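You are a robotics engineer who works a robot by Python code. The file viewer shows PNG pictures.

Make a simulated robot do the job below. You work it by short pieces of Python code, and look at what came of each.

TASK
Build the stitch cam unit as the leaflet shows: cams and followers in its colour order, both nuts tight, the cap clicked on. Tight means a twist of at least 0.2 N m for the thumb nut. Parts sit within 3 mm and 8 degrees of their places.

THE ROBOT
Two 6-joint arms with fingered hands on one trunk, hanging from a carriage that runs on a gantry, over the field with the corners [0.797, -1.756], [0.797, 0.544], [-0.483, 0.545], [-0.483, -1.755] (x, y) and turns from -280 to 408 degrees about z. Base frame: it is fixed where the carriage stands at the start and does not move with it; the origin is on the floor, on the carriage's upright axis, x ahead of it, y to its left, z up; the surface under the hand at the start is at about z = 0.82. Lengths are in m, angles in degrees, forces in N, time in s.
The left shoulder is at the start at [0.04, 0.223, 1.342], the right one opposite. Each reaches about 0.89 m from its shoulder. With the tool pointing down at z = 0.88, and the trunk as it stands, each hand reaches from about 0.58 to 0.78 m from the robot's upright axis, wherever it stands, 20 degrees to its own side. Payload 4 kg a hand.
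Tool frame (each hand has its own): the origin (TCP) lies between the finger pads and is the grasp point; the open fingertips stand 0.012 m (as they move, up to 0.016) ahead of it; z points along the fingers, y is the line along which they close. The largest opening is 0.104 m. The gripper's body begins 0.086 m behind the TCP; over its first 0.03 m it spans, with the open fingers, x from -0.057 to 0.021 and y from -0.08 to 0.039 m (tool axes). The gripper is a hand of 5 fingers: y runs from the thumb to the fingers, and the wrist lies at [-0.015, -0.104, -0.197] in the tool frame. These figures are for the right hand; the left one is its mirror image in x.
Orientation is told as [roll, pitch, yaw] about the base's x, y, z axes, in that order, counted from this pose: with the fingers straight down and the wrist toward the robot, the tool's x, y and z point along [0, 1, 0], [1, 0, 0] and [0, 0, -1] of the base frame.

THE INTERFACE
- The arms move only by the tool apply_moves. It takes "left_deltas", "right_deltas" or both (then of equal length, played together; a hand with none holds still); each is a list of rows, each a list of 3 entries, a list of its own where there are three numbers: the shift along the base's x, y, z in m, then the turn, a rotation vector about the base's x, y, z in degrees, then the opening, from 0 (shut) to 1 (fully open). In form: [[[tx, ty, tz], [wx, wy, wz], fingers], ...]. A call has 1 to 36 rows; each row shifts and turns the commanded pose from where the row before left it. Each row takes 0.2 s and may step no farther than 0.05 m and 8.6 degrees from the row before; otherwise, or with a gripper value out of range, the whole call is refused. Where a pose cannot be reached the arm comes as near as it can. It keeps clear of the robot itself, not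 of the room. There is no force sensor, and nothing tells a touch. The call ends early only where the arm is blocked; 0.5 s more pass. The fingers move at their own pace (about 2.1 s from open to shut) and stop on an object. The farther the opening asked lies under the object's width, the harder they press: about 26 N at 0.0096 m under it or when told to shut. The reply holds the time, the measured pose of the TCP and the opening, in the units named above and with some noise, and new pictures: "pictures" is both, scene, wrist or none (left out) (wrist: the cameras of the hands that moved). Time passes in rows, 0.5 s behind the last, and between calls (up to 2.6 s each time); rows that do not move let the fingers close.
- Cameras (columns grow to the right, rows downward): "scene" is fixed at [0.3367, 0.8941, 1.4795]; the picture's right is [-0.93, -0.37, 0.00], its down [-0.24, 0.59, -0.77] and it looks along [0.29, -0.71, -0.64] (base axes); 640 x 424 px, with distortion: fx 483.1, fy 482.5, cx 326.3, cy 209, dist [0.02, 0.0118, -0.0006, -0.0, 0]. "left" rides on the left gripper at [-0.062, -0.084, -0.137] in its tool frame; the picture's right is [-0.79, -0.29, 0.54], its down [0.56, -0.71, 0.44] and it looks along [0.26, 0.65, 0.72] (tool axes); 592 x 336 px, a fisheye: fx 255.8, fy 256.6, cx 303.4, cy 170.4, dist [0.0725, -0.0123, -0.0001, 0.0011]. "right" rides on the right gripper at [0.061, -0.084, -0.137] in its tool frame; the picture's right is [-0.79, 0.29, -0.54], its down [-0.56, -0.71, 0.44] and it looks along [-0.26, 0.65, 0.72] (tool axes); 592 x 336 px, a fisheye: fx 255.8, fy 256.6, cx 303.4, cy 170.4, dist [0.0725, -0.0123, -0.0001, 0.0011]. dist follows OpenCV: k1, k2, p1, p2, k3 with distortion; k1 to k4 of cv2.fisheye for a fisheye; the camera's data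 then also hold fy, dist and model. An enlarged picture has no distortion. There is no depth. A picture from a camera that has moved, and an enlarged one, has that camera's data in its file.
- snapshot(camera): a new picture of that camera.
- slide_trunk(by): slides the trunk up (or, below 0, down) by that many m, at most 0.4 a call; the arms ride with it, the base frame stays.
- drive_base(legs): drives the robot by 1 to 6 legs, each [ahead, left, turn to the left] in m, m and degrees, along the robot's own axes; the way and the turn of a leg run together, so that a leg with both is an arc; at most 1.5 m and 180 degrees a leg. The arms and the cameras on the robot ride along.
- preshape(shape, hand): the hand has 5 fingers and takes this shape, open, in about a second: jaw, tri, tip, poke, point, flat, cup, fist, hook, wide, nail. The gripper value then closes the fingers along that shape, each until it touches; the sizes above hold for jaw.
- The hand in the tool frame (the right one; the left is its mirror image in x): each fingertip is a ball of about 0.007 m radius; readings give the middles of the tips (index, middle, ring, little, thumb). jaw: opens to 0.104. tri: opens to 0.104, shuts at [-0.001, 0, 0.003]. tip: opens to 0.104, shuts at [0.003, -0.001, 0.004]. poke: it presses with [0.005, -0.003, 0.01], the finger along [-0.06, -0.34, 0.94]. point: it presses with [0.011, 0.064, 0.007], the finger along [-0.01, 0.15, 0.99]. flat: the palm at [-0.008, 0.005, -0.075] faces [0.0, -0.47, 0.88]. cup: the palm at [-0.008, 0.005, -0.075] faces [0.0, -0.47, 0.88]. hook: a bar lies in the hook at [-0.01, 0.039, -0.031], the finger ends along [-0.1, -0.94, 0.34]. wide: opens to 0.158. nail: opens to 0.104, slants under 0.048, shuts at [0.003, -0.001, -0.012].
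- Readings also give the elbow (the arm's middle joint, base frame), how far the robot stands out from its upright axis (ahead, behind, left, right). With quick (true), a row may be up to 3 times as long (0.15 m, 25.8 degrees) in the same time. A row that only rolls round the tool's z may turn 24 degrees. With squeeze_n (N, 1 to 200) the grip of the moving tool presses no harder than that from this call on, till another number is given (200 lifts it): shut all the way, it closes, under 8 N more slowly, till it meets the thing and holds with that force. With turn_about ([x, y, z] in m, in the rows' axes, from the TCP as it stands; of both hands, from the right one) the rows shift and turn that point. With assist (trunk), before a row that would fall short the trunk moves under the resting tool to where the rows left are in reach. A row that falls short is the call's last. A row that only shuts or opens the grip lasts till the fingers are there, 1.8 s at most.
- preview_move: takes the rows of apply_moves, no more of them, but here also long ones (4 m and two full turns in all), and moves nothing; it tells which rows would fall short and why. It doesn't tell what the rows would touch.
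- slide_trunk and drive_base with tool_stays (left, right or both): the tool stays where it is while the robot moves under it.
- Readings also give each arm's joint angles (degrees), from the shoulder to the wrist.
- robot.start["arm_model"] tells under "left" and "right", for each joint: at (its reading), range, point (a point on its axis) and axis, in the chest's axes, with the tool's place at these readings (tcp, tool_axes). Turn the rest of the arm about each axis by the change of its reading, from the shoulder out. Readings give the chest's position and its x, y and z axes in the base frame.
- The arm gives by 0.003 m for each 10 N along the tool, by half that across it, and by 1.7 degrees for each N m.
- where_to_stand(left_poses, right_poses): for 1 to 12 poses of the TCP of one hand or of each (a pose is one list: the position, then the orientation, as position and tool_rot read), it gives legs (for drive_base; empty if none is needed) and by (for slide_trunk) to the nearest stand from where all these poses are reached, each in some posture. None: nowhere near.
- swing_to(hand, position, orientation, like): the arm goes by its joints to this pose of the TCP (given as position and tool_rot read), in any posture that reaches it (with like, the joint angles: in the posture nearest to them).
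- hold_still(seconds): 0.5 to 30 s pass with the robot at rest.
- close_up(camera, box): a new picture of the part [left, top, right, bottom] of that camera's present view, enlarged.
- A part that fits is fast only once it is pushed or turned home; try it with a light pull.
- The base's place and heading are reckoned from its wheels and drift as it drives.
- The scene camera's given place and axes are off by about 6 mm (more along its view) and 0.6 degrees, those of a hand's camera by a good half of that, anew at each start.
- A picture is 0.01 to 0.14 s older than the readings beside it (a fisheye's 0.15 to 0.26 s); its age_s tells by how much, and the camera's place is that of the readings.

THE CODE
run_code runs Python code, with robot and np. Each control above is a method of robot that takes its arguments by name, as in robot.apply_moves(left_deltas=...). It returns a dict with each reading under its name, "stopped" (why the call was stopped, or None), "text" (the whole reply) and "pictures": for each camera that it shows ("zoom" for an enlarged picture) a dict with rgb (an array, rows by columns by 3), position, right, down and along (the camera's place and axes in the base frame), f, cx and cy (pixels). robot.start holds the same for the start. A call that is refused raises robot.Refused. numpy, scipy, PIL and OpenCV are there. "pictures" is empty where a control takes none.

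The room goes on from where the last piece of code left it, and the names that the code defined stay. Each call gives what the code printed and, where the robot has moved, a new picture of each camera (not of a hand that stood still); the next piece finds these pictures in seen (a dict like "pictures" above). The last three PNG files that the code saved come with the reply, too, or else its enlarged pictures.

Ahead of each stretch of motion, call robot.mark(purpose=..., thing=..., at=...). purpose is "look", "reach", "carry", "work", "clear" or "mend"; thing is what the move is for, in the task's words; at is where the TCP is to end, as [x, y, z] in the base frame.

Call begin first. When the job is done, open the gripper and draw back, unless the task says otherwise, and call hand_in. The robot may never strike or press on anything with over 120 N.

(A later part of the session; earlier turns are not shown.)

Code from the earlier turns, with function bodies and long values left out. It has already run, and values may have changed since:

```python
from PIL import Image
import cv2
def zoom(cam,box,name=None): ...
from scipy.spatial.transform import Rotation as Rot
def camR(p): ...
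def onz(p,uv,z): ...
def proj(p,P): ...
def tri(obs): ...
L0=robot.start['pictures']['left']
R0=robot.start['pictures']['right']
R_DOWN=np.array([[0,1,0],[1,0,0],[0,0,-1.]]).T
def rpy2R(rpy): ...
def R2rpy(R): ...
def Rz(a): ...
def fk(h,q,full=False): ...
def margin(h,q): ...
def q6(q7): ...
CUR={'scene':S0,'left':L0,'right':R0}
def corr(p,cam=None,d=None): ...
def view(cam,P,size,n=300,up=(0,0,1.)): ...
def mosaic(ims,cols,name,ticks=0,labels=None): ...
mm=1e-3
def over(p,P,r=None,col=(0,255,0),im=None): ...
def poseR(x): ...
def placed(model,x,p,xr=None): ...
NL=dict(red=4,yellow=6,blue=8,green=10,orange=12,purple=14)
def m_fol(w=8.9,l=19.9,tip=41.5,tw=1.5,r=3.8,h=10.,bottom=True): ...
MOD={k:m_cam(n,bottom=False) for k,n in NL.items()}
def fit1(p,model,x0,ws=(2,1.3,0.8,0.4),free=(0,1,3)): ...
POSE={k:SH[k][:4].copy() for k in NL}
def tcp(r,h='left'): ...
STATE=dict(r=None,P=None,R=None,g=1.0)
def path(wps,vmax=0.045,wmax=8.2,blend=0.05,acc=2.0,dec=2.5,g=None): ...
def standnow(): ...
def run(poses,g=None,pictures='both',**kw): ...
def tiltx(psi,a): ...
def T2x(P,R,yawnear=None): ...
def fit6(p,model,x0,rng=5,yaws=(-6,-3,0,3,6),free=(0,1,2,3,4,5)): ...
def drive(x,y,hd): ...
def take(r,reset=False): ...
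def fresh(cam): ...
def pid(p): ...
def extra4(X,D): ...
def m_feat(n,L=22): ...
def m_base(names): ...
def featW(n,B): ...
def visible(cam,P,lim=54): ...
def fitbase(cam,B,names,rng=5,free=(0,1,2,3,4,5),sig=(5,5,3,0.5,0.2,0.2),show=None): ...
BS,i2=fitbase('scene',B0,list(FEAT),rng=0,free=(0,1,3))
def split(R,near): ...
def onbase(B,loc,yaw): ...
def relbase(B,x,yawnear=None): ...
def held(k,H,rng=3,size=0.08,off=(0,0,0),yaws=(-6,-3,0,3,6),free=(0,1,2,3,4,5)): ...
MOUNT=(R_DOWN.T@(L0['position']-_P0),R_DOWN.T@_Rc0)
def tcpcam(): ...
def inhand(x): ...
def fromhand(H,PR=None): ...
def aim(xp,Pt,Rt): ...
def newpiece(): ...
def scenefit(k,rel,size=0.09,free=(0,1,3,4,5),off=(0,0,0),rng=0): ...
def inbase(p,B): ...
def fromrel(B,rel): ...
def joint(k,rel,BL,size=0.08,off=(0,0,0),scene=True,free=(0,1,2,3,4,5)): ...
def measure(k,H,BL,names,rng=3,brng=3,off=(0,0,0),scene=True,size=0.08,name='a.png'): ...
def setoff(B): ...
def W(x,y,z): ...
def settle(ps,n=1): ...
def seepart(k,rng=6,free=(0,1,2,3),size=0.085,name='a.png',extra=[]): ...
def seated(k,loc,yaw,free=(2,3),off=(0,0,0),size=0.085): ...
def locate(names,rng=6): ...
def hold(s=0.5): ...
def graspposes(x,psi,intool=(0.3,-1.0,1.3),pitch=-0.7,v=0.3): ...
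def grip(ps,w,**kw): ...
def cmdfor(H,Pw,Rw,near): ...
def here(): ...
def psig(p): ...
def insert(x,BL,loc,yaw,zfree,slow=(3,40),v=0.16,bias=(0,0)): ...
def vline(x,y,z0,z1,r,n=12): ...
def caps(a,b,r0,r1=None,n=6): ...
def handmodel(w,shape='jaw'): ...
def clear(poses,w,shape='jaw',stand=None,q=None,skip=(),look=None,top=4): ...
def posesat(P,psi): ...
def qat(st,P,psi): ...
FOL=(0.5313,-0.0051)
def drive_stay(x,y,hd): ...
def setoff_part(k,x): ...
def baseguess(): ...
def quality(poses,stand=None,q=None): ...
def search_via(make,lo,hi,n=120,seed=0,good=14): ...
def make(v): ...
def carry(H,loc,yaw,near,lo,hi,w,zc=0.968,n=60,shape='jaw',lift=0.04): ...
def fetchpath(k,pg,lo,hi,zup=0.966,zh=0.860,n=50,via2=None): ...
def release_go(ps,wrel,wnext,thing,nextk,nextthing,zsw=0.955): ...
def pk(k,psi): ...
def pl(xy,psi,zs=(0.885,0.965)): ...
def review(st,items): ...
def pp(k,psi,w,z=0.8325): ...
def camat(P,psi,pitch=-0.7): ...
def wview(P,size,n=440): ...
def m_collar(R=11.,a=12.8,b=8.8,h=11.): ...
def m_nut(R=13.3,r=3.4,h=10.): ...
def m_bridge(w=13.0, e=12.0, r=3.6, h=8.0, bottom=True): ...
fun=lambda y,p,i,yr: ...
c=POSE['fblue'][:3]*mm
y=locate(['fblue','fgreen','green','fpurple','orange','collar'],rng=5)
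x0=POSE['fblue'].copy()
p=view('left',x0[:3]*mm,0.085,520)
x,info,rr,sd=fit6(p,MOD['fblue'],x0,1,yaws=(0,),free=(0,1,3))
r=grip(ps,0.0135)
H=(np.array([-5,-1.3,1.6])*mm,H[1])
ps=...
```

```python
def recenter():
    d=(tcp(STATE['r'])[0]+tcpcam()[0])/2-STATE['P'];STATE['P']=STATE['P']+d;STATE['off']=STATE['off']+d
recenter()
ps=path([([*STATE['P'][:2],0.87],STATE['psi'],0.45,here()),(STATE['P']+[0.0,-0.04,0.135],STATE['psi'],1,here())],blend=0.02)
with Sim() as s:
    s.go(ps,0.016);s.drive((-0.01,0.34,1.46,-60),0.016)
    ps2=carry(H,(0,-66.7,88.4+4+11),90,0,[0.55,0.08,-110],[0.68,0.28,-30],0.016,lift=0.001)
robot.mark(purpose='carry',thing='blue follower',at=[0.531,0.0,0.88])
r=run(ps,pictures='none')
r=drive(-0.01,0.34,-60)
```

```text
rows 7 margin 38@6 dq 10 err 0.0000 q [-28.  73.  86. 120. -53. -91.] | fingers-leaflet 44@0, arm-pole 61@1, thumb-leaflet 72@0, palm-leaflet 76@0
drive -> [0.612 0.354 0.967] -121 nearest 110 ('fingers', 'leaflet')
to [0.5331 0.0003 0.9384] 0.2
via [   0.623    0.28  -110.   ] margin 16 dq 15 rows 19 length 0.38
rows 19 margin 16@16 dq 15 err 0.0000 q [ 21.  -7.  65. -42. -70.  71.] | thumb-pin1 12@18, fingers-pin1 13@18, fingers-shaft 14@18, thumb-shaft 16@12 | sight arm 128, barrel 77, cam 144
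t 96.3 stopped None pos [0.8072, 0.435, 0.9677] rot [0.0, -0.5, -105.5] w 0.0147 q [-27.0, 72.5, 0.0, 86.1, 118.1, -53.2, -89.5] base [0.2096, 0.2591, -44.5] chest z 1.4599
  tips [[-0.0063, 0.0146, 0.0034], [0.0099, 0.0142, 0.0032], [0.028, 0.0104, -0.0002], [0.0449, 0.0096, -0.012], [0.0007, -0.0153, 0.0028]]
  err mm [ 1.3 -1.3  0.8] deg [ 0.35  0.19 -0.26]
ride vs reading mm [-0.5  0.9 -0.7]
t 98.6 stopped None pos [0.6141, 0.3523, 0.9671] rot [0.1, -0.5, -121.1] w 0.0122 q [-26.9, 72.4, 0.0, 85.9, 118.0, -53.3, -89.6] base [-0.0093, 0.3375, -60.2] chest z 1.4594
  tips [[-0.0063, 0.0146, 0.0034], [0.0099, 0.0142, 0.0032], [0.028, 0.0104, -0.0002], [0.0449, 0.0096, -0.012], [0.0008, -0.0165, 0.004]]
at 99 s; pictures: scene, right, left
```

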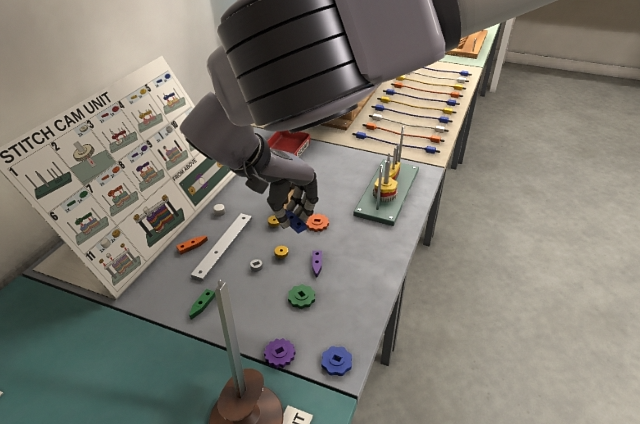

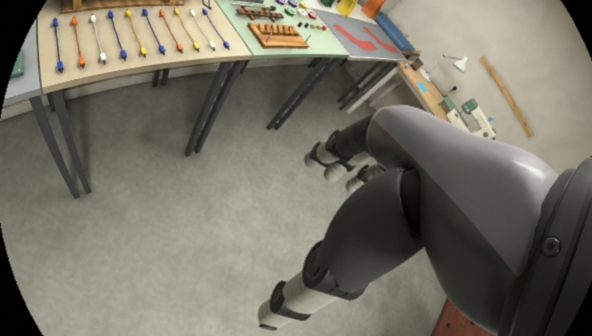

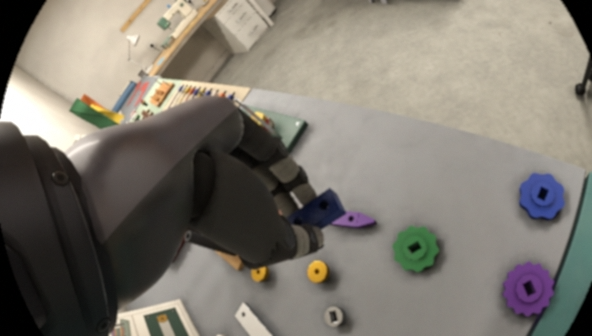

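```python
lib28=r'''
def register(names,rng=8):
    y=locate(names,rng);c0=POSE[[k for k in names if visible('left',POSE[k][:3]*mm)][0]][:3];Ry=Rot.from_rotvec(np.radians(y[3:])).as_matrix()
    Bw=T2x((Ry@(-c0)+c0+y[:3])*mm,Ry);P,R=tcpcam()
    STATE['off']=STATE['P']-poseR(Bw).T@(P-Bw[:3]*mm);STATE['dyaw']=STATE['psi']-split(poseR(Bw).T@R,STATE['psi'])[0];print('off',np.round(STATE['off']/mm,1),round(STATE['dyaw'],2));return Bw
'''
exec(lib28)
Bw=register(['green','blue','purple','collar','nut1'])
x,H2,im=held('fblue',H,rng=3,free=(0,1,3));print(np.round(T2x(np.zeros(3),H2[1]@R_DOWN),1));H=H2
ps=carry(H,(0,-66.7,88.4+4+11),90,0,[0.55,0.08,-110],[0.66,0.28,-30],0.016,lift=0.001)
r=run(ps);r=hold()
x,H,BL,rel=measure('fblue',H,baseguess(),['B','C','D','stud2','pin1','pin2'],rng=3,brng=5,off=(0.005,0,0))
```

```text
green [ 1.24 -0.12  0.46 -0.17] [(0.96, 0.065)]
   blue [1.56 0.05 0.68 0.01] [(0.88, 0.049)]
   purple [ 1.69 -0.35  1.12  0.26] [(0.65, 0.138)]
   collar [ 0.98 -0.29  0.71 -0.33] [(0.79, 0.062)]
   nut1 [0.52 1.04 2.62 0.11] [(0.98, 0.031)]
world in cam frame [ 1.24 -0.18  0.31  0.03  0.04 -0.14] res 1.7
off [-0.1  0.9 -0.3] 0.1
fblue held [610.75 355.5  965.35 -30.37   0.22  -0.14] [(0.42, 0.119)] sd [0.03 0.03 0.15] in tool [-5.34 -0.8   1.6 ]
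[  0.    0.    0.  -90.8   0.7   0. ]
to [0.532 0.001 0.939] -0.7
via [  0.631   0.228 -99.489] margin 16 dq 15 rows 19 length 0.39
rows 19 margin 16@16 dq 15 err 0.0000 q [ 20.  -7.  66. -41. -70.  70.] | thumb-pin1 12@18, fingers-pin1 13@18, fingers-shaft 14@18, thumb-shaft 16@12 | sight arm 126, barrel 76, cam 143
t 102.7 stopped None pos [0.5322, 0.0015, 0.937] rot [-0.2, -0.5, -0.8] w 0.0121 q [20.3, -6.7, 0.0, 65.7, -41.1, -70.1, 69.6] base [-0.0095, 0.3376, -60.2] chest z 1.4594
  tips [[-0.0063, 0.0146, 0.0034], [0.0099, 0.0142, 0.0032], [0.0275, 0.0091, 0.0004], [0.0449, 0.0096, -0.012], [0.0004, -0.0178, 0.0032]]
  err mm [ 0.2  0.5 -2. ] deg [-0.2   0.2  -0.09]
t 103.2 stopped None pos [0.5324, 0.0015, 0.9373] rot [-0.3, -0.5, -0.8] w 0.0121 q [20.2, -6.7, 0.0, 65.8, -41.1, -70.1, 69.5] base [-0.0095, 0.3376, -60.2] chest z 1.4594
  tips [[-0.0063, 0.0146, 0.0034], [0.0099, 0.0142, 0.0032], [0.0275, 0.0091, 0.0004], [0.0449, 0.0096, -0.012], [0.0004, -0.0178, 0.0032]]
  err mm [ 0.4  0.5 -1.7]
fblue held [528.06  -6.6  939.21  87.81  -4.41   2.04] [(0.59, 0.035)] sd [0.37 0.21 0.57 0.34 0.45 0.39] in tool [-6.73 -3.21 -1.16]
left base [530.86  60.16 834.17  -0.03   0.12   0.05] sd [0.11 0.03 0.17 0.04 0.03 0.04] {'C': 1.0, 'D': 1.0, 'stud2': 0.97, 'pin1': 0.19, 'pin2': 0.47}
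hand camera rel [ -2.87 -66.55 105.17  87.83  -4.52   1.98]
fblue joint rel [ -2.55 -66.38 104.82  87.38  -5.04   1.76] [(0.56, 0.052), (0.32, 0.144)] sd [0.03 0.03 0.05 0.1  0.12 0.19]
at 103 s; pictures: scene, left, a.png
```

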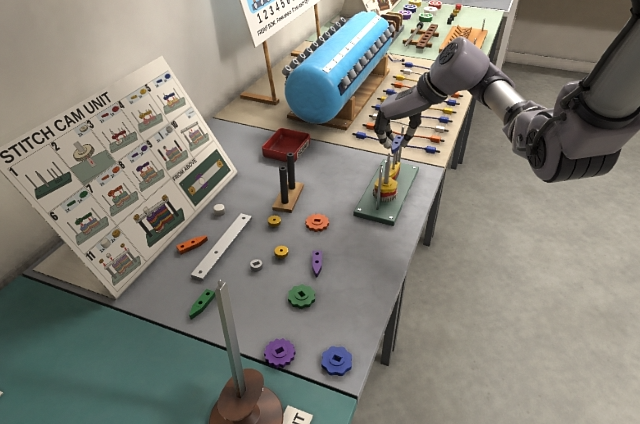

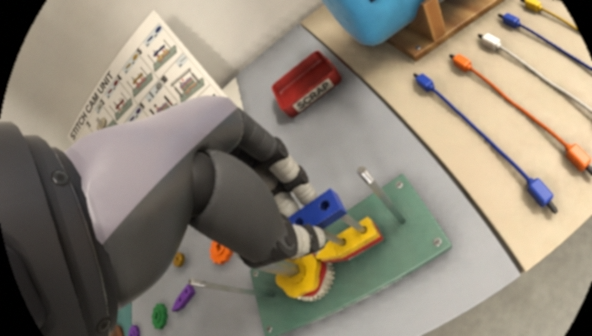

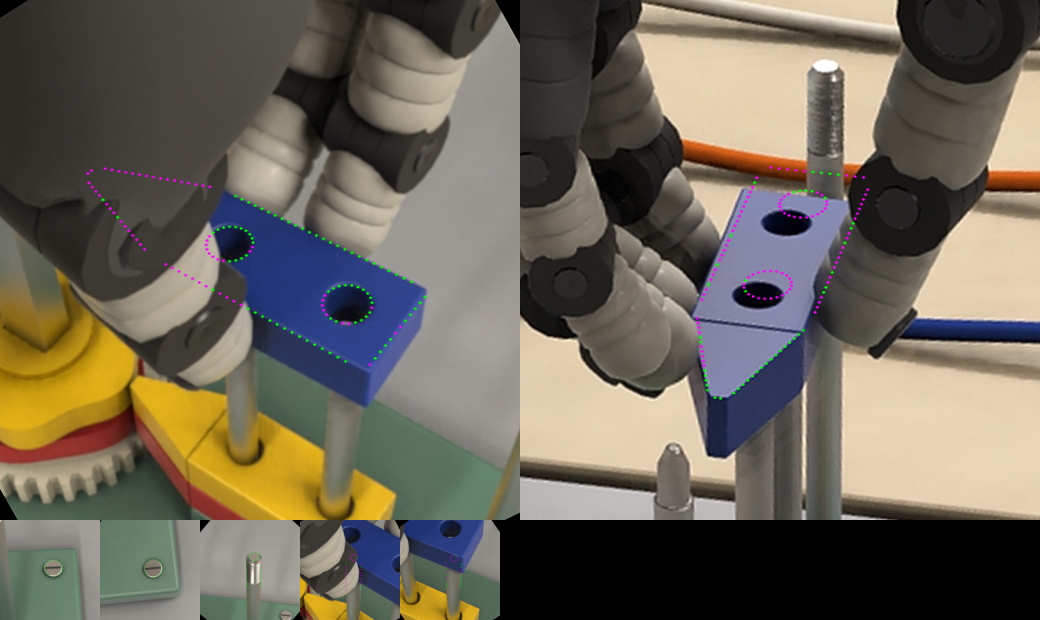

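```python
lib29=r'''
for k in NL: MOD['f'+k]=m_fol(8.9,19.75,40.6,1.45,3.65,h=10.9,bottom=True)
def measure(k,H,BL,names,rng=3,brng=4,off=(0,0,0),size=0.08,name='a.png',free=(0,1,2,3,4,5),yaws=(-6,-3,0,3,6),f0=(0,1,3)):
    BL,i1=fitbase('left',BL,names,rng=brng);rel0=relbase(BL,fromhand(H));o=poseR(rel0)@off
    pl=inbase(view('left',fromrel(BL,rel0)[:3]*mm+o,size,520),BL)
    r1,info1,_,_=fit6(pl,MOD[k],rel0,rng,yaws,free=f0)
    psn=inbase(view('scene',fromrel(BS,r1)[:3]*mm+o,size,520),BS)
    r2,info2,_,_=fit6(psn,MOD[k],r1,3.5,(-2,0,2) if len(yaws)>1 else (0,),free=f0)
    P,e=tri([(pl,proj(pl,r1[:3]*mm)),(psn,proj(psn,r2[:3]*mm))]);r3=r1.copy();r3[:3]=P/mm
    print('hand',np.round(r1,2),info1,'scene',np.round(r2,2),info2,'tri',np.round(P/mm,2),'gap %.2f'%(2*e[0]/mm))
    rel,info,rr,sd=fit1([pl,psn],MOD[k],r3,ws=(1.0,0.7,0.5,0.35,0.3),free=free)
    x=fromrel(BL,rel);H=inhand(x);print(k,'JOINT rel',np.round(rel,2),info,'sd',np.round(sd,2),'in tool',np.round(H[0]/mm,2))
    ims=[over(p,placed(MOD[k],rel,p)[0],r_) for p,r_ in zip((pl,psn),rr)]
    strip=np.zeros((100,1040,3),np.uint8)
    for j,i in enumerate(i1[:10]): strip[:,j*100:j*100+100]=cv2.resize(i,(100,100),interpolation=cv2.INTER_AREA)
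    Image.fromarray(np.vstack([np.hstack(ims),strip])).save(name)
    return x,H,BL,rel
def visible(cam,P,lim=55.5):
    fresh(cam);p=corr(CUR[cam],cam);d=P-p['position'];d/=np.linalg.norm(d);uv=proj(p,P);H,W_=p['rgb'].shape[:2]
    return (cam=='scene' or np.degrees(np.arccos(d@p['along']))<lim) and 4<uv[0]<W_-4 and 4<uv[1]<H-4
'''
exec(lib29)
x,H,BL,rel=measure('fblue',H2,baseguess(),['B','C','D','stud2','stud1'],off=(0.005,0,0))
```

```text
left base [530.76  60.12 833.77   0.05   0.05   0.03] sd [0.04 0.03 0.05 0.02 0.02 0.03] {'B': 1.0, 'C': 0.95, 'D': 0.95, 'stud2': 0.91, 'stud1': 0.94}
hand [ -1.04 -65.69 102.75  90.72  -0.26   0.21] [(0.53, 0.076)] scene [ -0.76 -65.   102.75  90.81  -0.26   0.21] [(0.73, 0.087)] tri [ -0.71 -65.54 102.37] gap 0.15
fblue JOINT rel [ -0.78 -65.61 102.39  90.49  -0.43  -0.37] [(0.52, 0.098), (0.7, 0.08)] sd [0.02 0.03 0.03 0.06 0.07 0.24] in tool [-5.67 -1.21  1.96]
at 103 s; pictures: a.png
```

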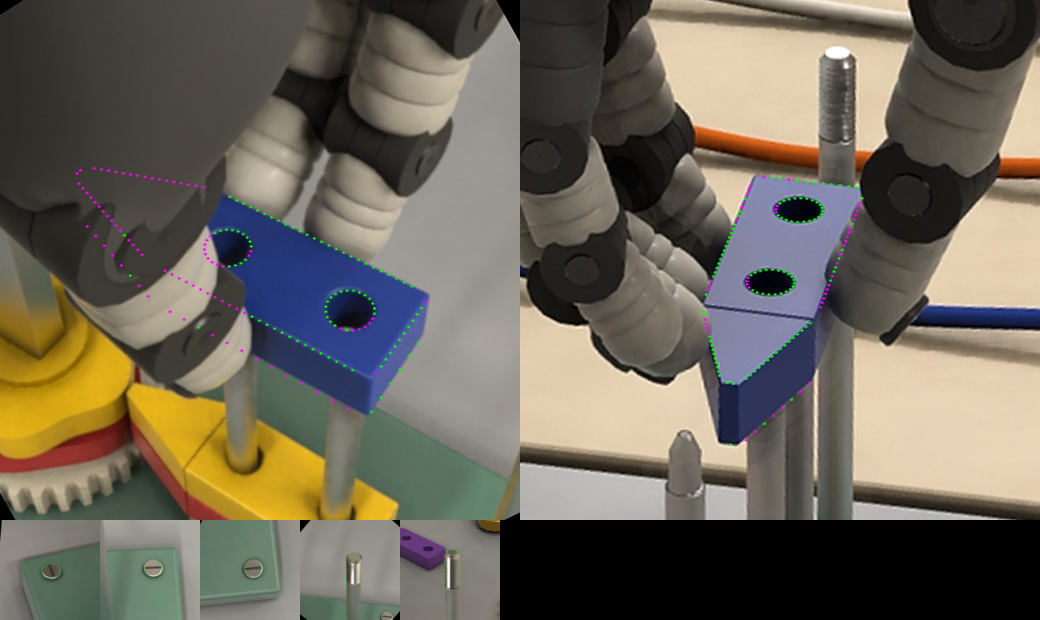

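```python
setoff(BL)
ps=insert(x,BL,(0,-66.85,44.6),90,1.5,slow=(3,22),v=0.14)
clear(ps,0.016)
r=run(ps);r=hold()
def peek(loc,size=0.1,name='a.png'):
    mosaic([view('left',fromrel(baseguess(),np.r_[loc,0,0,0])[:3]*mm,size,520),view('scene',fromrel(BS,np.r_[loc,0,0,0])[:3]*mm,size,520)],2,name)
peek((0,-62,42))
```

```text
offset cmd-world [ 0.2 -0.6  0.4] 0.16
insert delta [  0.8  -1.2 -57.8] -0.49 [0.42 0.37 0.  ]
rows 8 margin 16@0 dq 3 err 0.0000 q [ 22.  -6.  52. -44. -61.  77.] | thumb-pin1 4@7, fingers-pin1 8@2, fingers-pin2 9@3, thumb-pin2 11@4
t 105.1 stopped None pos [0.5339, -0.0014, 0.8814] rot [0.1, 0.1, -1.3] w 0.0119 q [22.5, -5.5, 0.0, 51.8, -42.7, -61.2, 76.9] base [-0.0095, 0.3376, -60.2] chest z 1.4594
  tips [[-0.0063, 0.0146, 0.0034], [0.0099, 0.0142, 0.0032], [0.0271, 0.01, -0.0002], [0.0449, 0.0096, -0.012], [0.0, -0.0168, 0.0039]]
  err mm [ 1.  -1.2  0.2] deg [-0.31  0.43 -0.09]
t 105.6 stopped None pos [0.5325, -0.002, 0.8814] rot [0.1, 0.1, -1.3] w 0.0119 q [22.4, -5.6, 0.0, 51.9, -42.7, -61.2, 77.0] base [-0.0095, 0.3376, -60.2] chest z 1.4594
  tips [[-0.0063, 0.0146, 0.0034], [0.0099, 0.0142, 0.0032], [0.0271, 0.01, -0.0002], [0.0449, 0.0096, -0.012], [0.0, -0.0168, 0.0039]]
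  err mm [-0.4 -1.8  0.2]
at 106 s; pictures: scene, left, a.png
```

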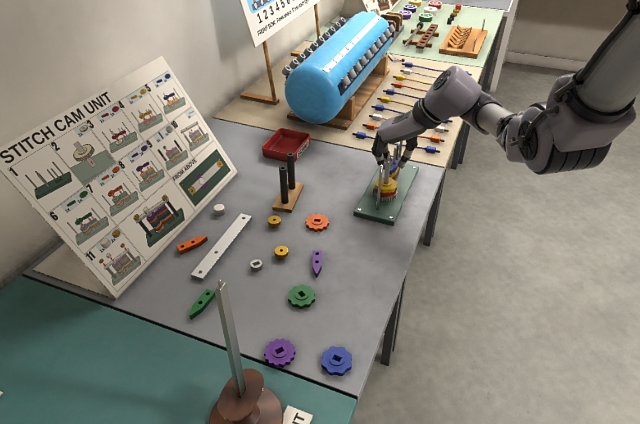

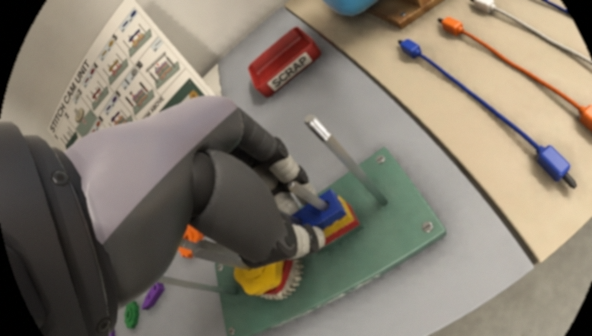

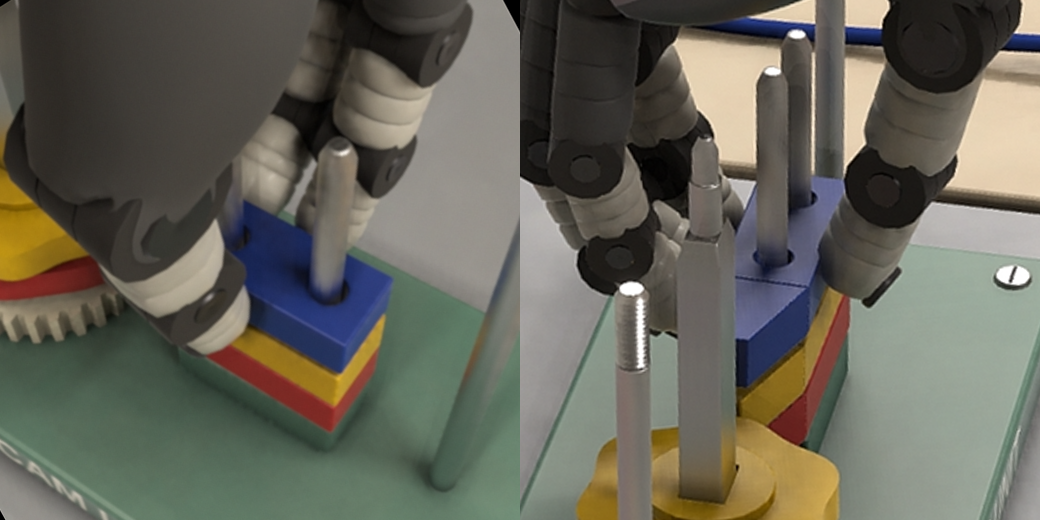

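```python
ps=fetchpath('blue',POSE['blue'][3]+67.5,[0.5,0.1,10],[0.6,0.42,60]);clear(ps[:5],0.036);clear(ps[4:],0.066,q=qat(standnow(),ps[4][0],ps[4][2]))
m,dq=quality(ps);assert m>5
r=release_go(ps,0.036,0.066,'blue follower','blue','blue cam');r=hold()
x=seepart('blue',extra=[seated('fblue',(0,-66.9,44),90,free=(0,2,3),off=(0,0.02,0),size=0.1)])
```

```text
via [ 0.512  0.154 13.264] margin 16 dq 11 rows 17 length 0.60
rows 5 margin 16@2 dq 9 err 0.0000 q [ 10.  -5.  85. -40. -81.  68.] | thumb-pin1 14@1, fingers-pin1 17@1, fingers-pin2 18@0, thumb-pin2 19@1
rows 13 margin 16@8 dq 11 err 0.0000 q [-37.  24. 102.  -8. -90. 135.] | fingers-stud1 24@1, fingers-shaft 30@0, thumb-shaft 43@0, thumb-stud1 48@1
t 107.2 stopped None pos [0.5324, -0.0021, 0.8814] rot [0.1, 0.2, -1.3] w 0.035 q [22.4, -5.6, 0.0, 51.9, -42.7, -61.2, 77.0] base [-0.0095, 0.3376, -60.2] chest z 1.4594
  tips [[-0.0084, 0.0251, 0.0041], [0.0094, 0.0249, 0.0036], [0.0278, 0.0248, 0.0], [0.048, 0.0241, -0.012], [0.0, -0.0259, 0.0037]]
  err mm [-0.5 -1.9  0.2] deg [-0.31  0.53 -0.09]
t 111.1 stopped None pos [0.4807, 0.4878, 0.8609] rot [-0.2, -0.3, 62.5] w 0.064 q [-36.7, 23.6, 0.0, 102.0, -7.9, -89.3, 134.9] base [-0.0095, 0.3376, -60.2] chest z 1.4594
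  tips [[-0.009, 0.0387, 0.0037], [0.0103, 0.0401, 0.0043], [0.0283, 0.0393, -0.0002], [0.0528, 0.0402, -0.0121], [-0.0003, -0.0406, 0.0033]]
  err mm [-1.1 -2.2  0.5] deg [-0.45  0.01 -0.37]
t 111.6 stopped None pos [0.4808, 0.4879, 0.8612] rot [-0.4, -0.3, 62.5] w 0.064 q [-36.8, 23.6, 0.0, 102.0, -7.9, -89.3, 134.9] base [-0.0095, 0.3376, -60.2] chest z 1.4594
  tips [[-0.009, 0.0387, 0.0037], [0.0103, 0.0401, 0.0043], [0.0283, 0.0393, -0.0002], [0.0528, 0.0402, -0.0121], [-0.0003, -0.0406, 0.0033]]
  err mm [-1.  -2.1  0.8]
fblue seated [  0.28 -66.9   44.36  89.72   0.     0.  ] [(0.56, 0.088)]
blue [480.88 489.6  829.59  -4.72   0.     0.  ] vs plan [ 0.66  2.1  -0.83  0.08] [(0.97, 0.054)] sd [0.02 0.06 0.09 0.1 ] in tool [ 0.58  2.04 29.68]
at 112 s; pictures: scene, left, a.png
```

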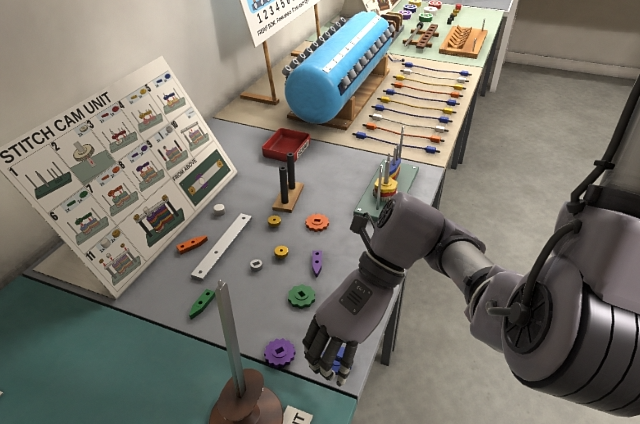

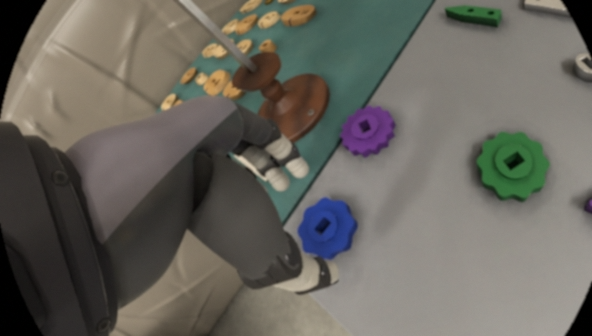

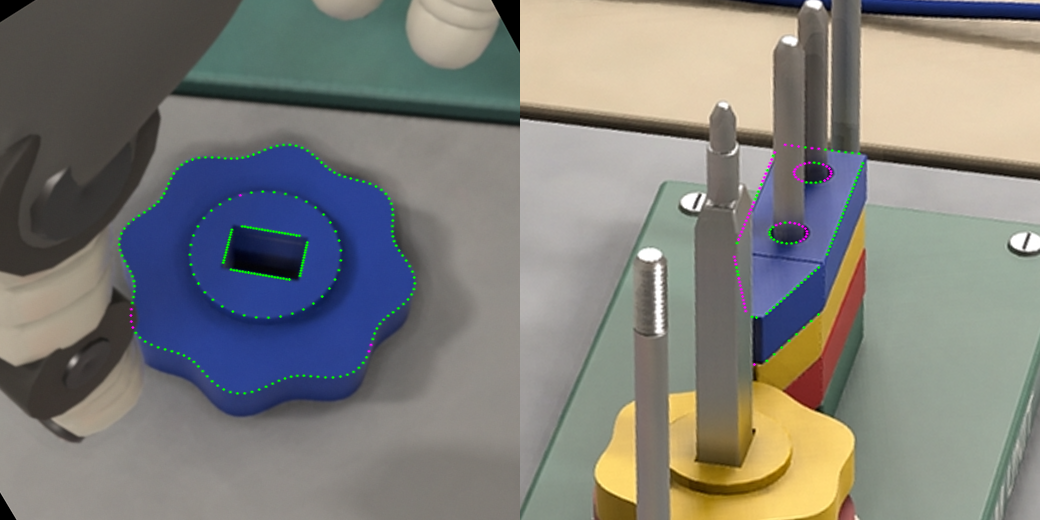

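```python
setoff_part('blue',x)
ps,H=graspposes(x,x[3]+67.5)
r=grip(ps,0.040)
H=(np.array([0.3,-1.0,1.4])*mm,H[1])
ps=carry(H,(0,0,108+4+11),90,-22,[0.5,0.2,-10],[0.56,0.42,55],0.044)
m,dq=quality(ps);assert m>5
robot.mark(purpose='carry',thing='blue cam',at=[0.531,0.0615,0.88])
r=run(ps);r=hold()
x,H,BL,rel=measure('blue',H,baseguess(),['B','C','D','pin1','pin2','stud2'])
```

```text
offset [ 0.9  1.5 -0.5] 0.45
grasp delta [  1.4   2.8 -28.4] 0.3
t 114.3 stopped None pos [0.4831, 0.4919, 0.8343] rot [0.0, -0.7, 63.0] w 0.0413 q [-33.7, 21.4, 0.0, 94.9, -9.7, -85.5, 134.3] base [-0.0095, 0.3376, -60.2] chest z 1.4594
  tips [[-0.008, 0.0285, 0.0045], [0.0094, 0.0281, 0.0038], [0.0278, 0.0213, 0.0006], [0.0477, 0.0226, -0.0119], [0.0006, -0.0288, 0.0029]]
  err mm [-0.1 -1.   2.3] deg [-0.57 -0.13 -0.16]
to [0.533  0.0624 0.9582] -22.0
via [0.515 0.2   7.933] margin 22 dq 10 rows 15 length 0.48
rows 15 margin 22@3 dq 10 err 0.0000 q [  7.  -0.  90. -25. -68.  42.] | thumb-shaft 20@14, fingers-stud1 23@10, fingers-shaft 23@14, thumb-stud1 30@11 | sight arm 94, barrel 60, cam 125
t 117.7 stopped None pos [0.5332, 0.0597, 0.9589] rot [-0.2, -0.3, -21.9] w 0.0373 q [7.2, -0.6, 0.0, 89.9, -24.5, -67.8, 41.5] base [-0.0095, 0.3376, -60.2] chest z 1.4594
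  tips [[-0.0075, 0.0267, 0.004], [0.0095, 0.0275, 0.0038], [0.0278, 0.0275, 0.0001], [0.0491, 0.0275, -0.0119], [-0.0006, -0.0284, 0.0031]]
  err mm [ 0.2 -2.7  0.7] deg [-0.04  0.45  0.14]
t 118.3 stopped None pos [0.5333, 0.0601, 0.9589] rot [-0.3, -0.5, -21.9] w 0.0373 q [7.2, -0.6, 0.0, 89.9, -24.4, -67.8, 41.6] base [-0.0095, 0.3376, -60.2] chest z 1.4594
  tips [[-0.0075, 0.0267, 0.004], [0.0095, 0.0275, 0.0038], [0.0278, 0.0275, 0.0001], [0.0491, 0.0275, -0.0119], [-0.0006, -0.0284, 0.0031]]
  err mm [ 0.3 -2.3  0.7]
left base [531.65  60.58 833.92   0.2    0.12  -0.03] sd [0.05 0.04 0.1  0.02 0.03 0.03] {'B': 0.6, 'C': 1.0, 'D': 1.0, 'pin1': 0.84, 'pin2': 0.59, 'stud2': 0.78}
hand [  0.67   4.01 123.45 -81.84  -0.11   0.34] [(0.09, 0.143)] scene [  0.06   6.01 123.45 -77.92  -0.11   0.34] [(0.21, 0.13)] tri [  0.8    4.21 122.6 ] gap 0.84
blue JOINT rel [  0.85   4.57 122.65 -79.15  -0.23   0.74] [(0.05, 0.236), (0.19, 0.142)] sd [0.05 0.07 0.05 0.24 0.1  0.15] in tool [ 4.26 -2.61  2.17]
at 120 s; pictures: scene, left, a.png
```

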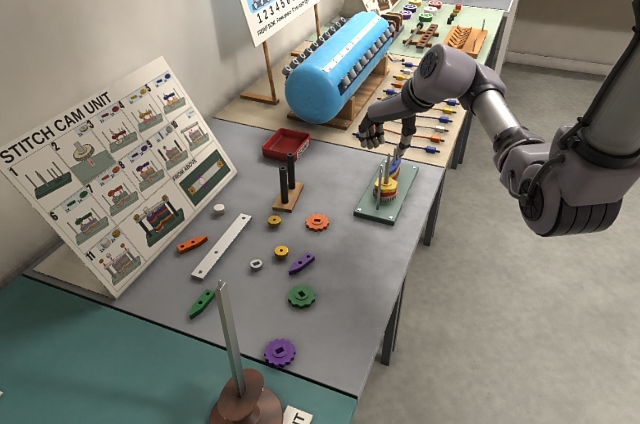

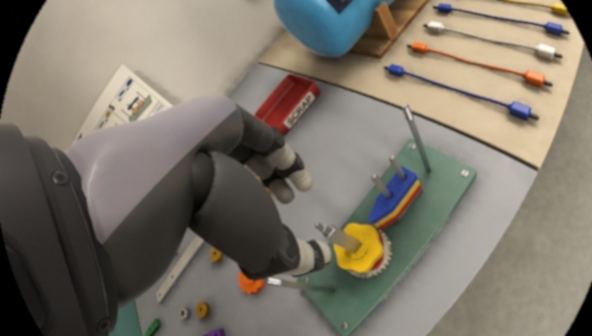

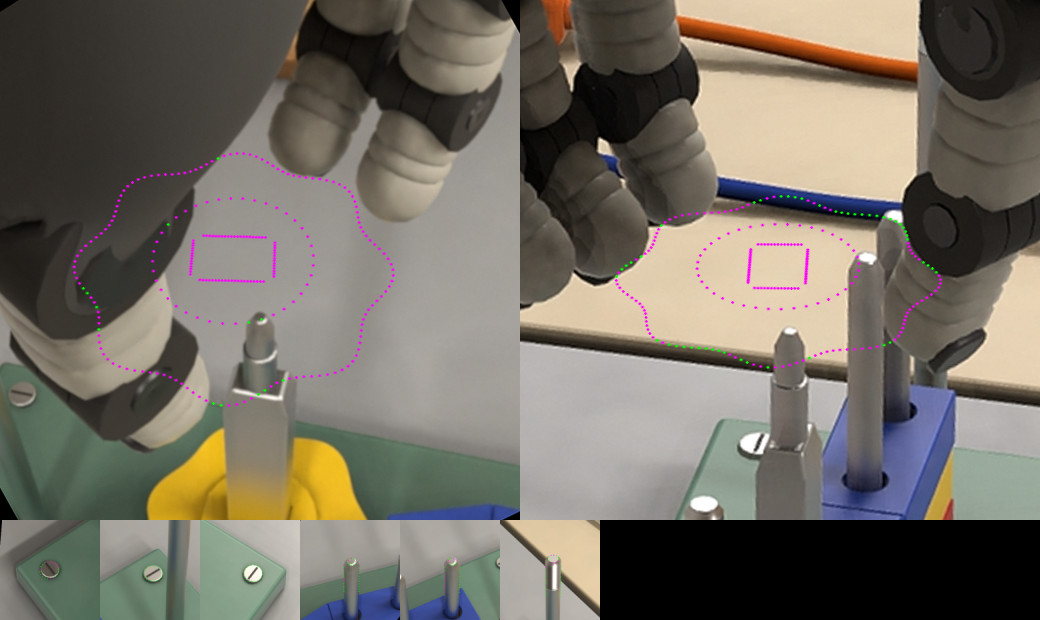

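```python
newpiece()
ims=[]
for cam in ('scene','left','right'):
    p=robot.snapshot(camera=cam)['pictures'][cam];CUR[cam]=p if cam!='scene' else CUR[cam]
    Image.fromarray(cv2.resize(p['rgb'],None,fx=2,fy=2,interpolation=cv2.INTER_CUBIC)).save(dict(scene='a.png',left='b.png',right='c.png')[cam])
```

```text
at 124 s; pictures: a.png, b.png, c.png
```

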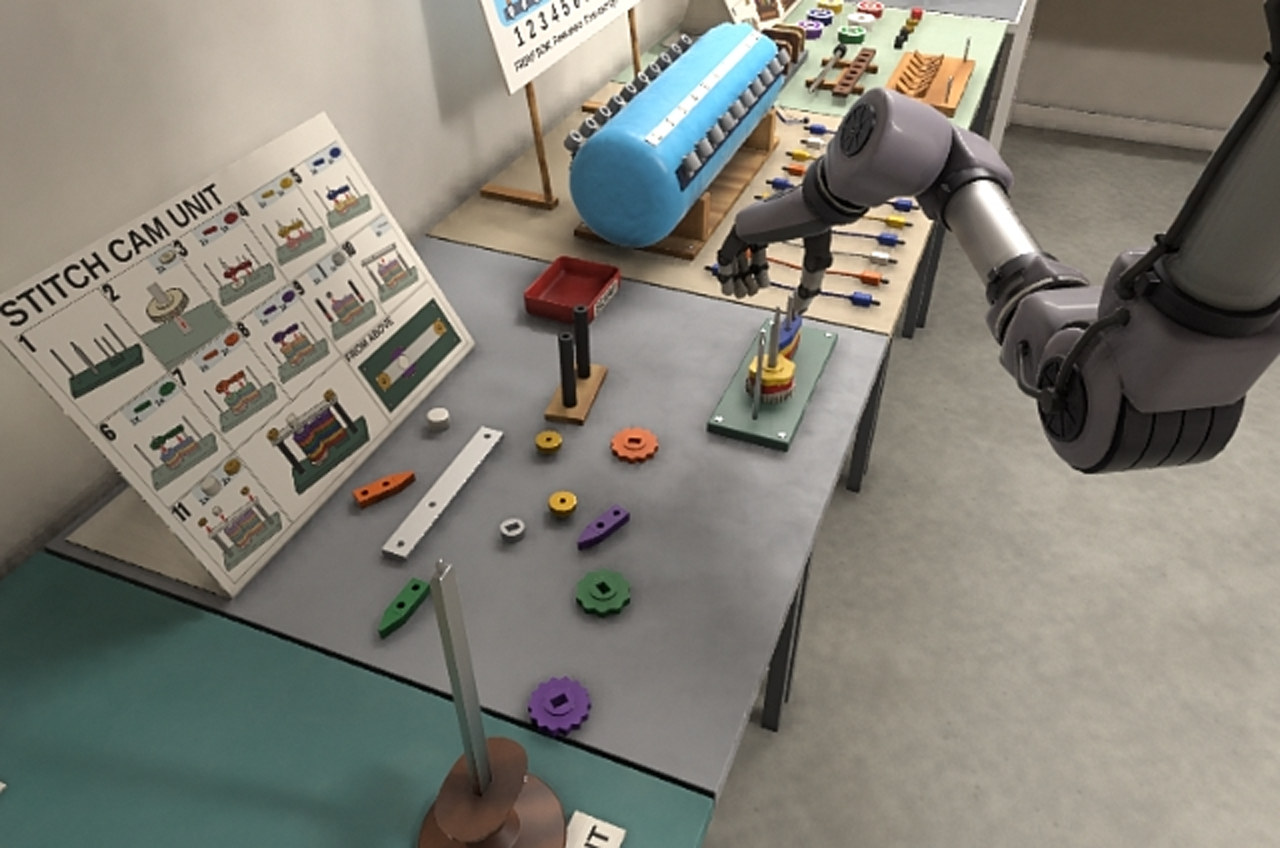

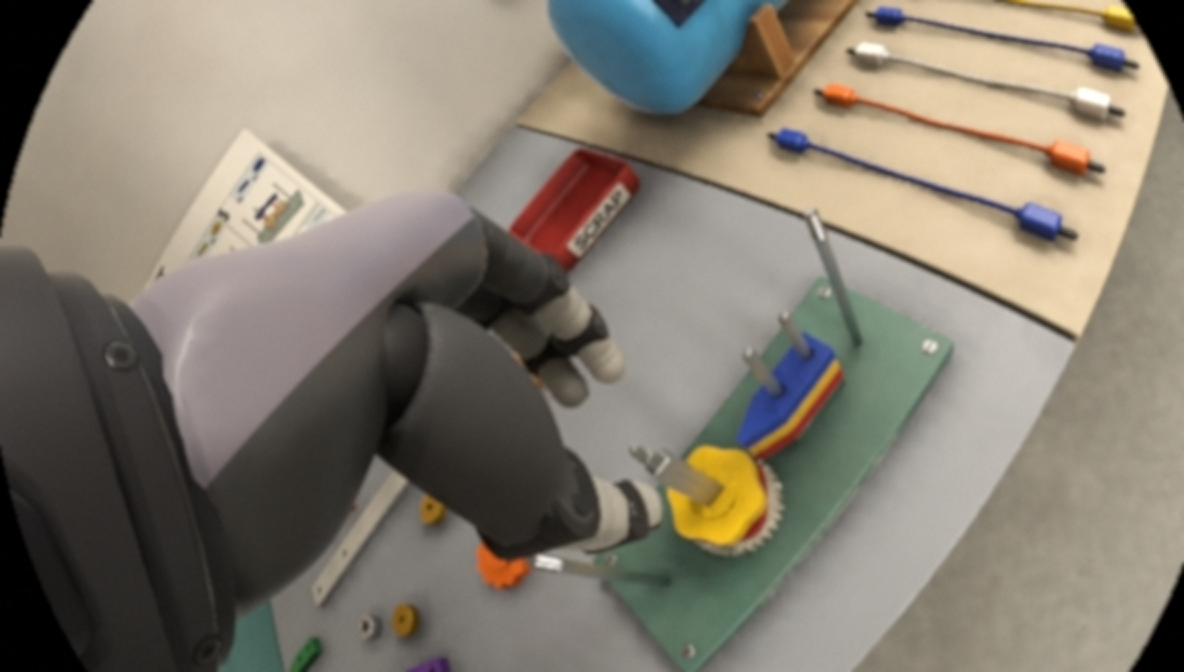

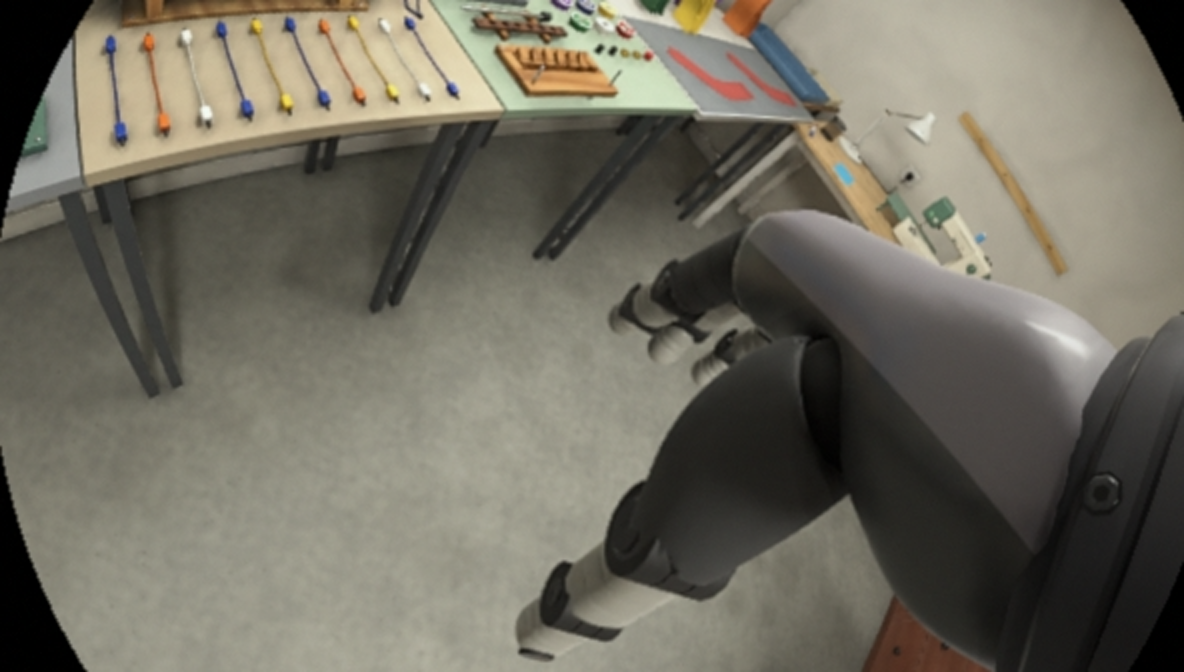

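```python
def bluespots(p,minn=2):
    a=p['rgb'].astype(float);m=(a[...,2]>a[...,0]*1.35+6)&(a[...,2]>a[...,1]*1.3+4)
    n,lab,st,cen=cv2.connectedComponentsWithStats(m.astype(np.uint8));out=[]
    for i in range(1,n):
        if st[i,4]>=minn: out.append((np.round(cen[i]).astype(int).tolist(),int(st[i,4])))
    return out
for cam in ('scene','left','right'):
    p=robot.snapshot(camera=cam)['pictures'][cam]
    print(cam,[(uv,n,np.round(onz(corr(p,cam),uv,0.825),2)[:2].tolist()) for uv,n in bluespots(p)])
z=zoom('scene',[380,140,640,424],'a.png')
z=zoom('scene',[0,200,340,424],'b.png')
```

```text
scene [([413, 10], 8, [0.8, -1.27]), ([408, 64], 19, [0.67, -0.69]), ([167, 76], 12, [1.37, -0.29]), ([159, 81], 3, [1.37, -0.25]), ([339, 89], 12, [0.82, -0.41]), ([390, 92], 23, [0.67, -0.45]), ([451, 102], 22, [0.48, -0.46]), ([443, 119], 32, [0.48, -0.35]), ([357, 134], 3, [0.68, -0.18]), ([430, 149], 40, [0.48, -0.18]), ([394, 166], 66, [0.55, -0.07])]
left [([444, 8], 78, [0.67, -0.34]), ([553, 28], 122, [0.48, -0.34]), ([396, 70], 113, [0.67, -0.17]), ([519, 110], 221, [0.48, -0.17]), ([392, 195], 1036, [0.56, -0.01])]
right [([145, 12], 18, [0.68, -0.46]), ([204, 11], 11, [0.68, -0.68]), ([110, 14], 22, [0.68, -0.34]), ([55, 22], 27, [0.68, -0.17]), ([226, 44], 14, [0.49, -0.68]), ([161, 49], 21, [0.49, -0.45]), ([123, 53], 31, [0.49, -0.34]), ([60, 65], 37, [0.49, -0.17])]
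at 127 s; pictures: a.png, b.png
```

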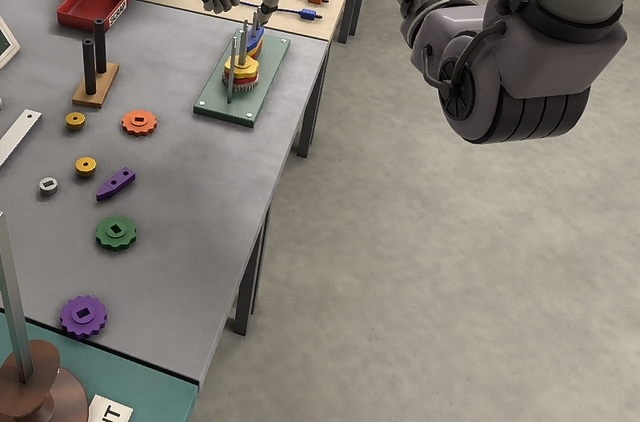

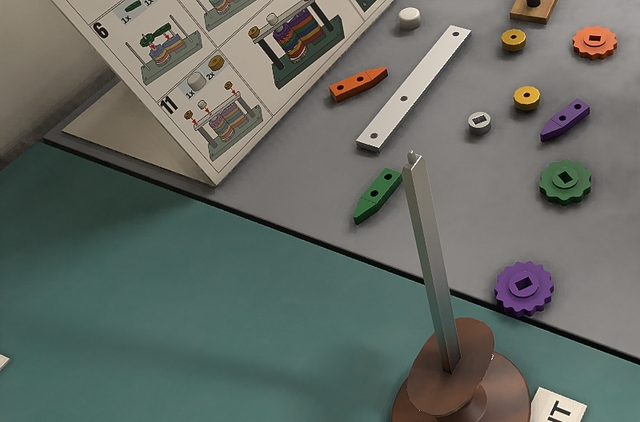

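```python
robot.mark(purpose='mend',thing='blue cam',at=[0.533,0.06,0.958])
base_={}
for i in range(6):
    for cam in ('scene','left','right'):
        p=robot.snapshot(camera=cam)['pictures'][cam];s=bluespots(p,1)
        if cam not in base_: base_[cam]=[u for u,n in s];continue
        new=[(u,n) for u,n in s if min(np.hypot(u[0]-b[0],u[1]-b[1]) for b in base_[cam])>6]
        if new: print(i,cam,new)
    if i<5: r=robot.hold_still(seconds=1.0);take(r)
print(r['clock'])
```

```text
1 scene [([300, 262], 1), ([273, 364], 1)]
2 scene [([300, 262], 1), ([267, 360], 1)]
3 scene [([308, 256], 1), ([276, 368], 1)]
4 scene [([267, 360], 1), ([272, 363], 1)]
131.7
at 132 s; pictures: scene
```

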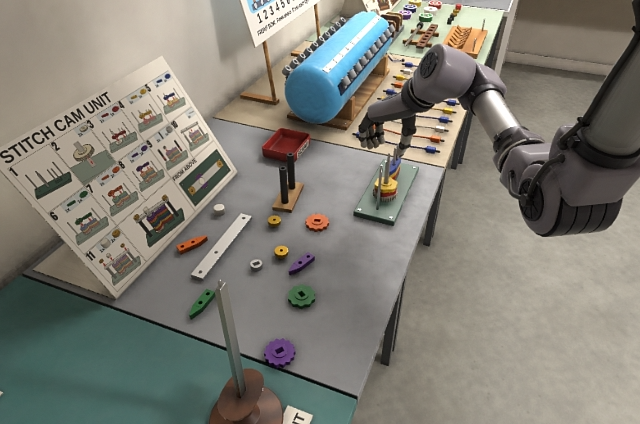

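```python
print(robot.snapshot(camera='scene')['text'])
```

```text
taken
at 132 s; pictures: none, as the robot has not moved
```

```python
Sx=corr(CUR['scene'],'scene')
x0=np.r_[onz(Sx,(303,260.5),0.83115)/mm,65.]
ims=[]
p=view('scene',x0[:3]*mm,0.09,440);xx,info,rr,sd=fit6(p,MOD['fpurple'],x0,8,yaws=np.arange(-25,26,3),free=(0,1,3));print('fpurple now',np.round(xx,1),info,'was',np.round(POSE['fpurple'],1))
ims.append(over(p,placed(MOD['fpurple'],xx,p)[0],rr[0]));FP=xx[:4].copy()
for k in ('green','orange','purple','collar','nut1','fgreen','forange','bridge'):
    p=view('scene',POSE[k][:3]*mm,0.09 if k!='bridge' else 0.24,440 if k!='bridge' else 900);xx,info,rr,sd=fit6(p,MOD[k],POSE[k],4,yaws=(-4,-2,0,2,4),free=(0,1,3));print(k,np.round(xx[:4]-POSE[k][:4],2),info)
mosaic(ims,1,'a.png')
print('floor seen by the scene camera',[np.round(onz(Sx,uv,0.0),2)[:2] for uv in ((360,423),(639,423),(639,240),(480,240),(430,250))])
Rx=corr(CUR['right'],'right');print('right cam',Rx['position'],[np.round(onz(Rx,uv,0.0),2)[:2] for uv in ((5,120),(5,200),(40,335),(250,335),(300,160))])
```

```text
fpurple now [616.1 312.7 831.2  69.9   0.    0. ] [(0.89, 0.034)] was [595.4 298.9 831.2 111.2]
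green [ 0.13 -0.09  0.   -0.07] [(0.95, 0.037)]
orange [ 0.17 -0.02  0.    0.54] [(0.94, 0.041)]
purple [ 0.07 -0.08  0.    0.35] [(0.98, 0.045)]
collar [ 0.08  0.    0.   -0.62] [(0.99, 0.061)]
nut1 [ 0.02 -0.05  0.    0.54] [(0.93, 0.093)]
fgreen [ 0.14 -0.06  0.    0.24] [(0.92, 0.054)]
forange [0.12 0.07 0.   0.39] [(0.9, 0.041)]
bridge [0.14 0.09 0.   0.01] [(0.85, 0.049)]
floor seen by the scene camera [array([0.51, 0.16]), array([-0.29, -0.18]), array([-0.37, -1.12]), array([ 0.29, -0.85]), array([ 0.48, -0.7 ])]
right cam [-0.0858 -0.1689  1.3424] [array([1.09, 0.21]), array([0.63, 0.28]), array([-0.  ,  0.34]), array([-0.52, -0.51]), array([ 0.19, -1.49])]
at 132 s; pictures: a.png
```

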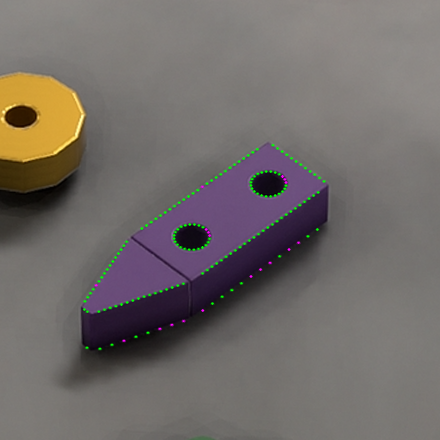

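```python
rows=[[[0,0,0],[0,0,a],1.0] for a in (8,16,20,20,14,7)]
print(robot.preview_move(right_deltas=rows)['text'][:400])
```

```text
right hand would fall short: row 3, 4, 5, 6 (row 3: the arm can't take that pose from this posture; short by 0.002 m and 8.0 degrees; another posture of the arm reaches the last pose; with assist the robot looks for a place from which the rows are in reach)
right fingertips at the last pose, as now bent (base frame): [[-0.052, -0.239, 1.202], [-0.043, -0.257, 1.201], [-0.034, -0.276, 1.205], [-0.0
at 132 s; pictures: scene
```

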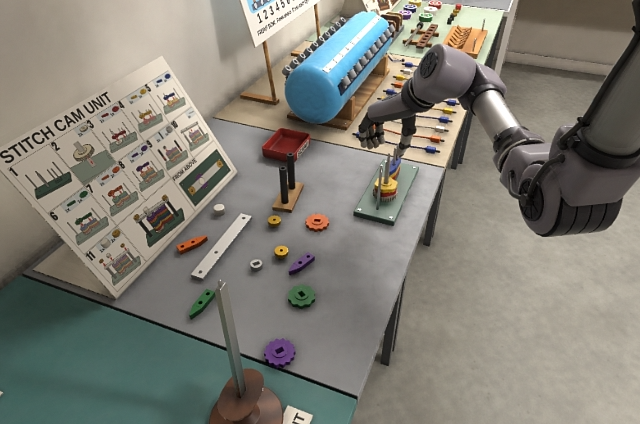

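```python
_P0r=np.array(robot.start['right_position']);_Rr0=rpy2R(robot.start['right_tool_rot'])
MOUNTR=(_Rr0.T@(R0['position']-_P0r),_Rr0.T@Rot.from_matrix(camR(R0)).as_matrix())
FG=np.array([[x,y,0.005] for x in np.arange(-0.8,1.11,0.1) for y in np.arange(-0.6,1.61,0.1)])
def cover(h,P,R):
    M=MOUNT if h=='left' else MOUNTR;p={k:v for k,v in L0.items()};p['position']=P+R@M[0];p['right'],p['down'],p['along']=(R@M[1]).T
    uv=proj(p,FG);u=uv[:,0] if h=='left' else 592-uv[:,0];v=uv[:,1]
    ok=(v>2)&(v<334)&(u<588)&(np.hypot(uv[:,0]-303,v-170)<290)&((u>335)|((v<92)&(u>30)))
    o=p['position']
    for zt in (0.78,0.82):
        if o[2]>zt: xt=o[0]+(FG[:,0]-o[0])*(o[2]-zt)/o[2];ok&=xt<0.43
    return ok
st=standnow();qr=q6(STATE['r']['right_joint angles'])
def wpose(h,q): P,R=fk(h,q);return Rz(st[3])@P+st[:3],Rz(st[3])@R
seen0=cover('right',*wpose('right',qr));uvs=proj(Sx,FG);seen0|=(uvs[:,0]<640)&(uvs[:,1]<424)&(FG[:,0]<0.45)&(uvs[:,0]>0)&(FG[:,1]<0.3)
wt=np.exp(-np.hypot(FG[:,0]-0.25,FG[:,1]-0.45)/0.6)*(~seen0);wt/=wt.sum()
rs=np.random.RandomState(1)
for h,q0 in (('right',qr),('left',q6(STATE['r']['left_joint angles']))):
    res=[]
    for i in range(4000):
        q=q0+rs.randn(6)*[25,20,20,40,35,50]*rs.uniform(0.3,1.2)
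        if margin(h,q)<8: continue
        P,R=wpose(h,q)
        if P[0]>0.3 or np.hypot(*(P[:2]-st[:2]))<0.3 or P[2]<0.9: continue
        cv_=wt[cover(h,P,R)].sum();res.append((cv_-np.linalg.norm(q-q0)/500,cv_,q,P,R))
    res.sort(key=lambda t:-t[0])
    for s_,cv_,q,P,R in res[:4]: print(h,round(cv_,2),np.round(q),np.round(P,2),np.round(R2rpy(R)))
    if h=='right': bestR=res[0]
    else: bestL=res[0]
```

```text
right 0.92 [-45. 104. 132.  90. -38.   4.] [-0.19 -0.04  1.07] [ 24.  27. -14.]
right 0.81 [-51. 109. 130.  76. -37.  72.] [-0.19 -0.07  1.05] [ 11.  45. -75.]
right 0.84 [-42. 104. 132.  80. -56.  59.] [-0.22 -0.06  1.08] [  3.  48. -70.]
right 0.8 [-45. 121. 134.  71. -32.  64.] [-0.14 -0.1   1.1 ] [ 10.  34. -54.]
left 0.26 [  10.  -13.   84.   16. -103.    4.] [0.23 0.06 0.92] [-39.  41. -87.]
left 0.2 [ -8. -15. 104.   2. -81.   3.] [0.28 0.1  0.9 ] [-19.  22. -63.]
left 0.16 [  6. -14. 102.  21. -97.  -4.] [0.25 0.01 0.98] [-35.  17. -85.]
left 0.26 [  9.  -3.  95.  45. -99. -71.] [0.29 0.02 0.95] [  -6.  -10. -142.]
at 132 s; pictures: none, as the robot has not moved
```

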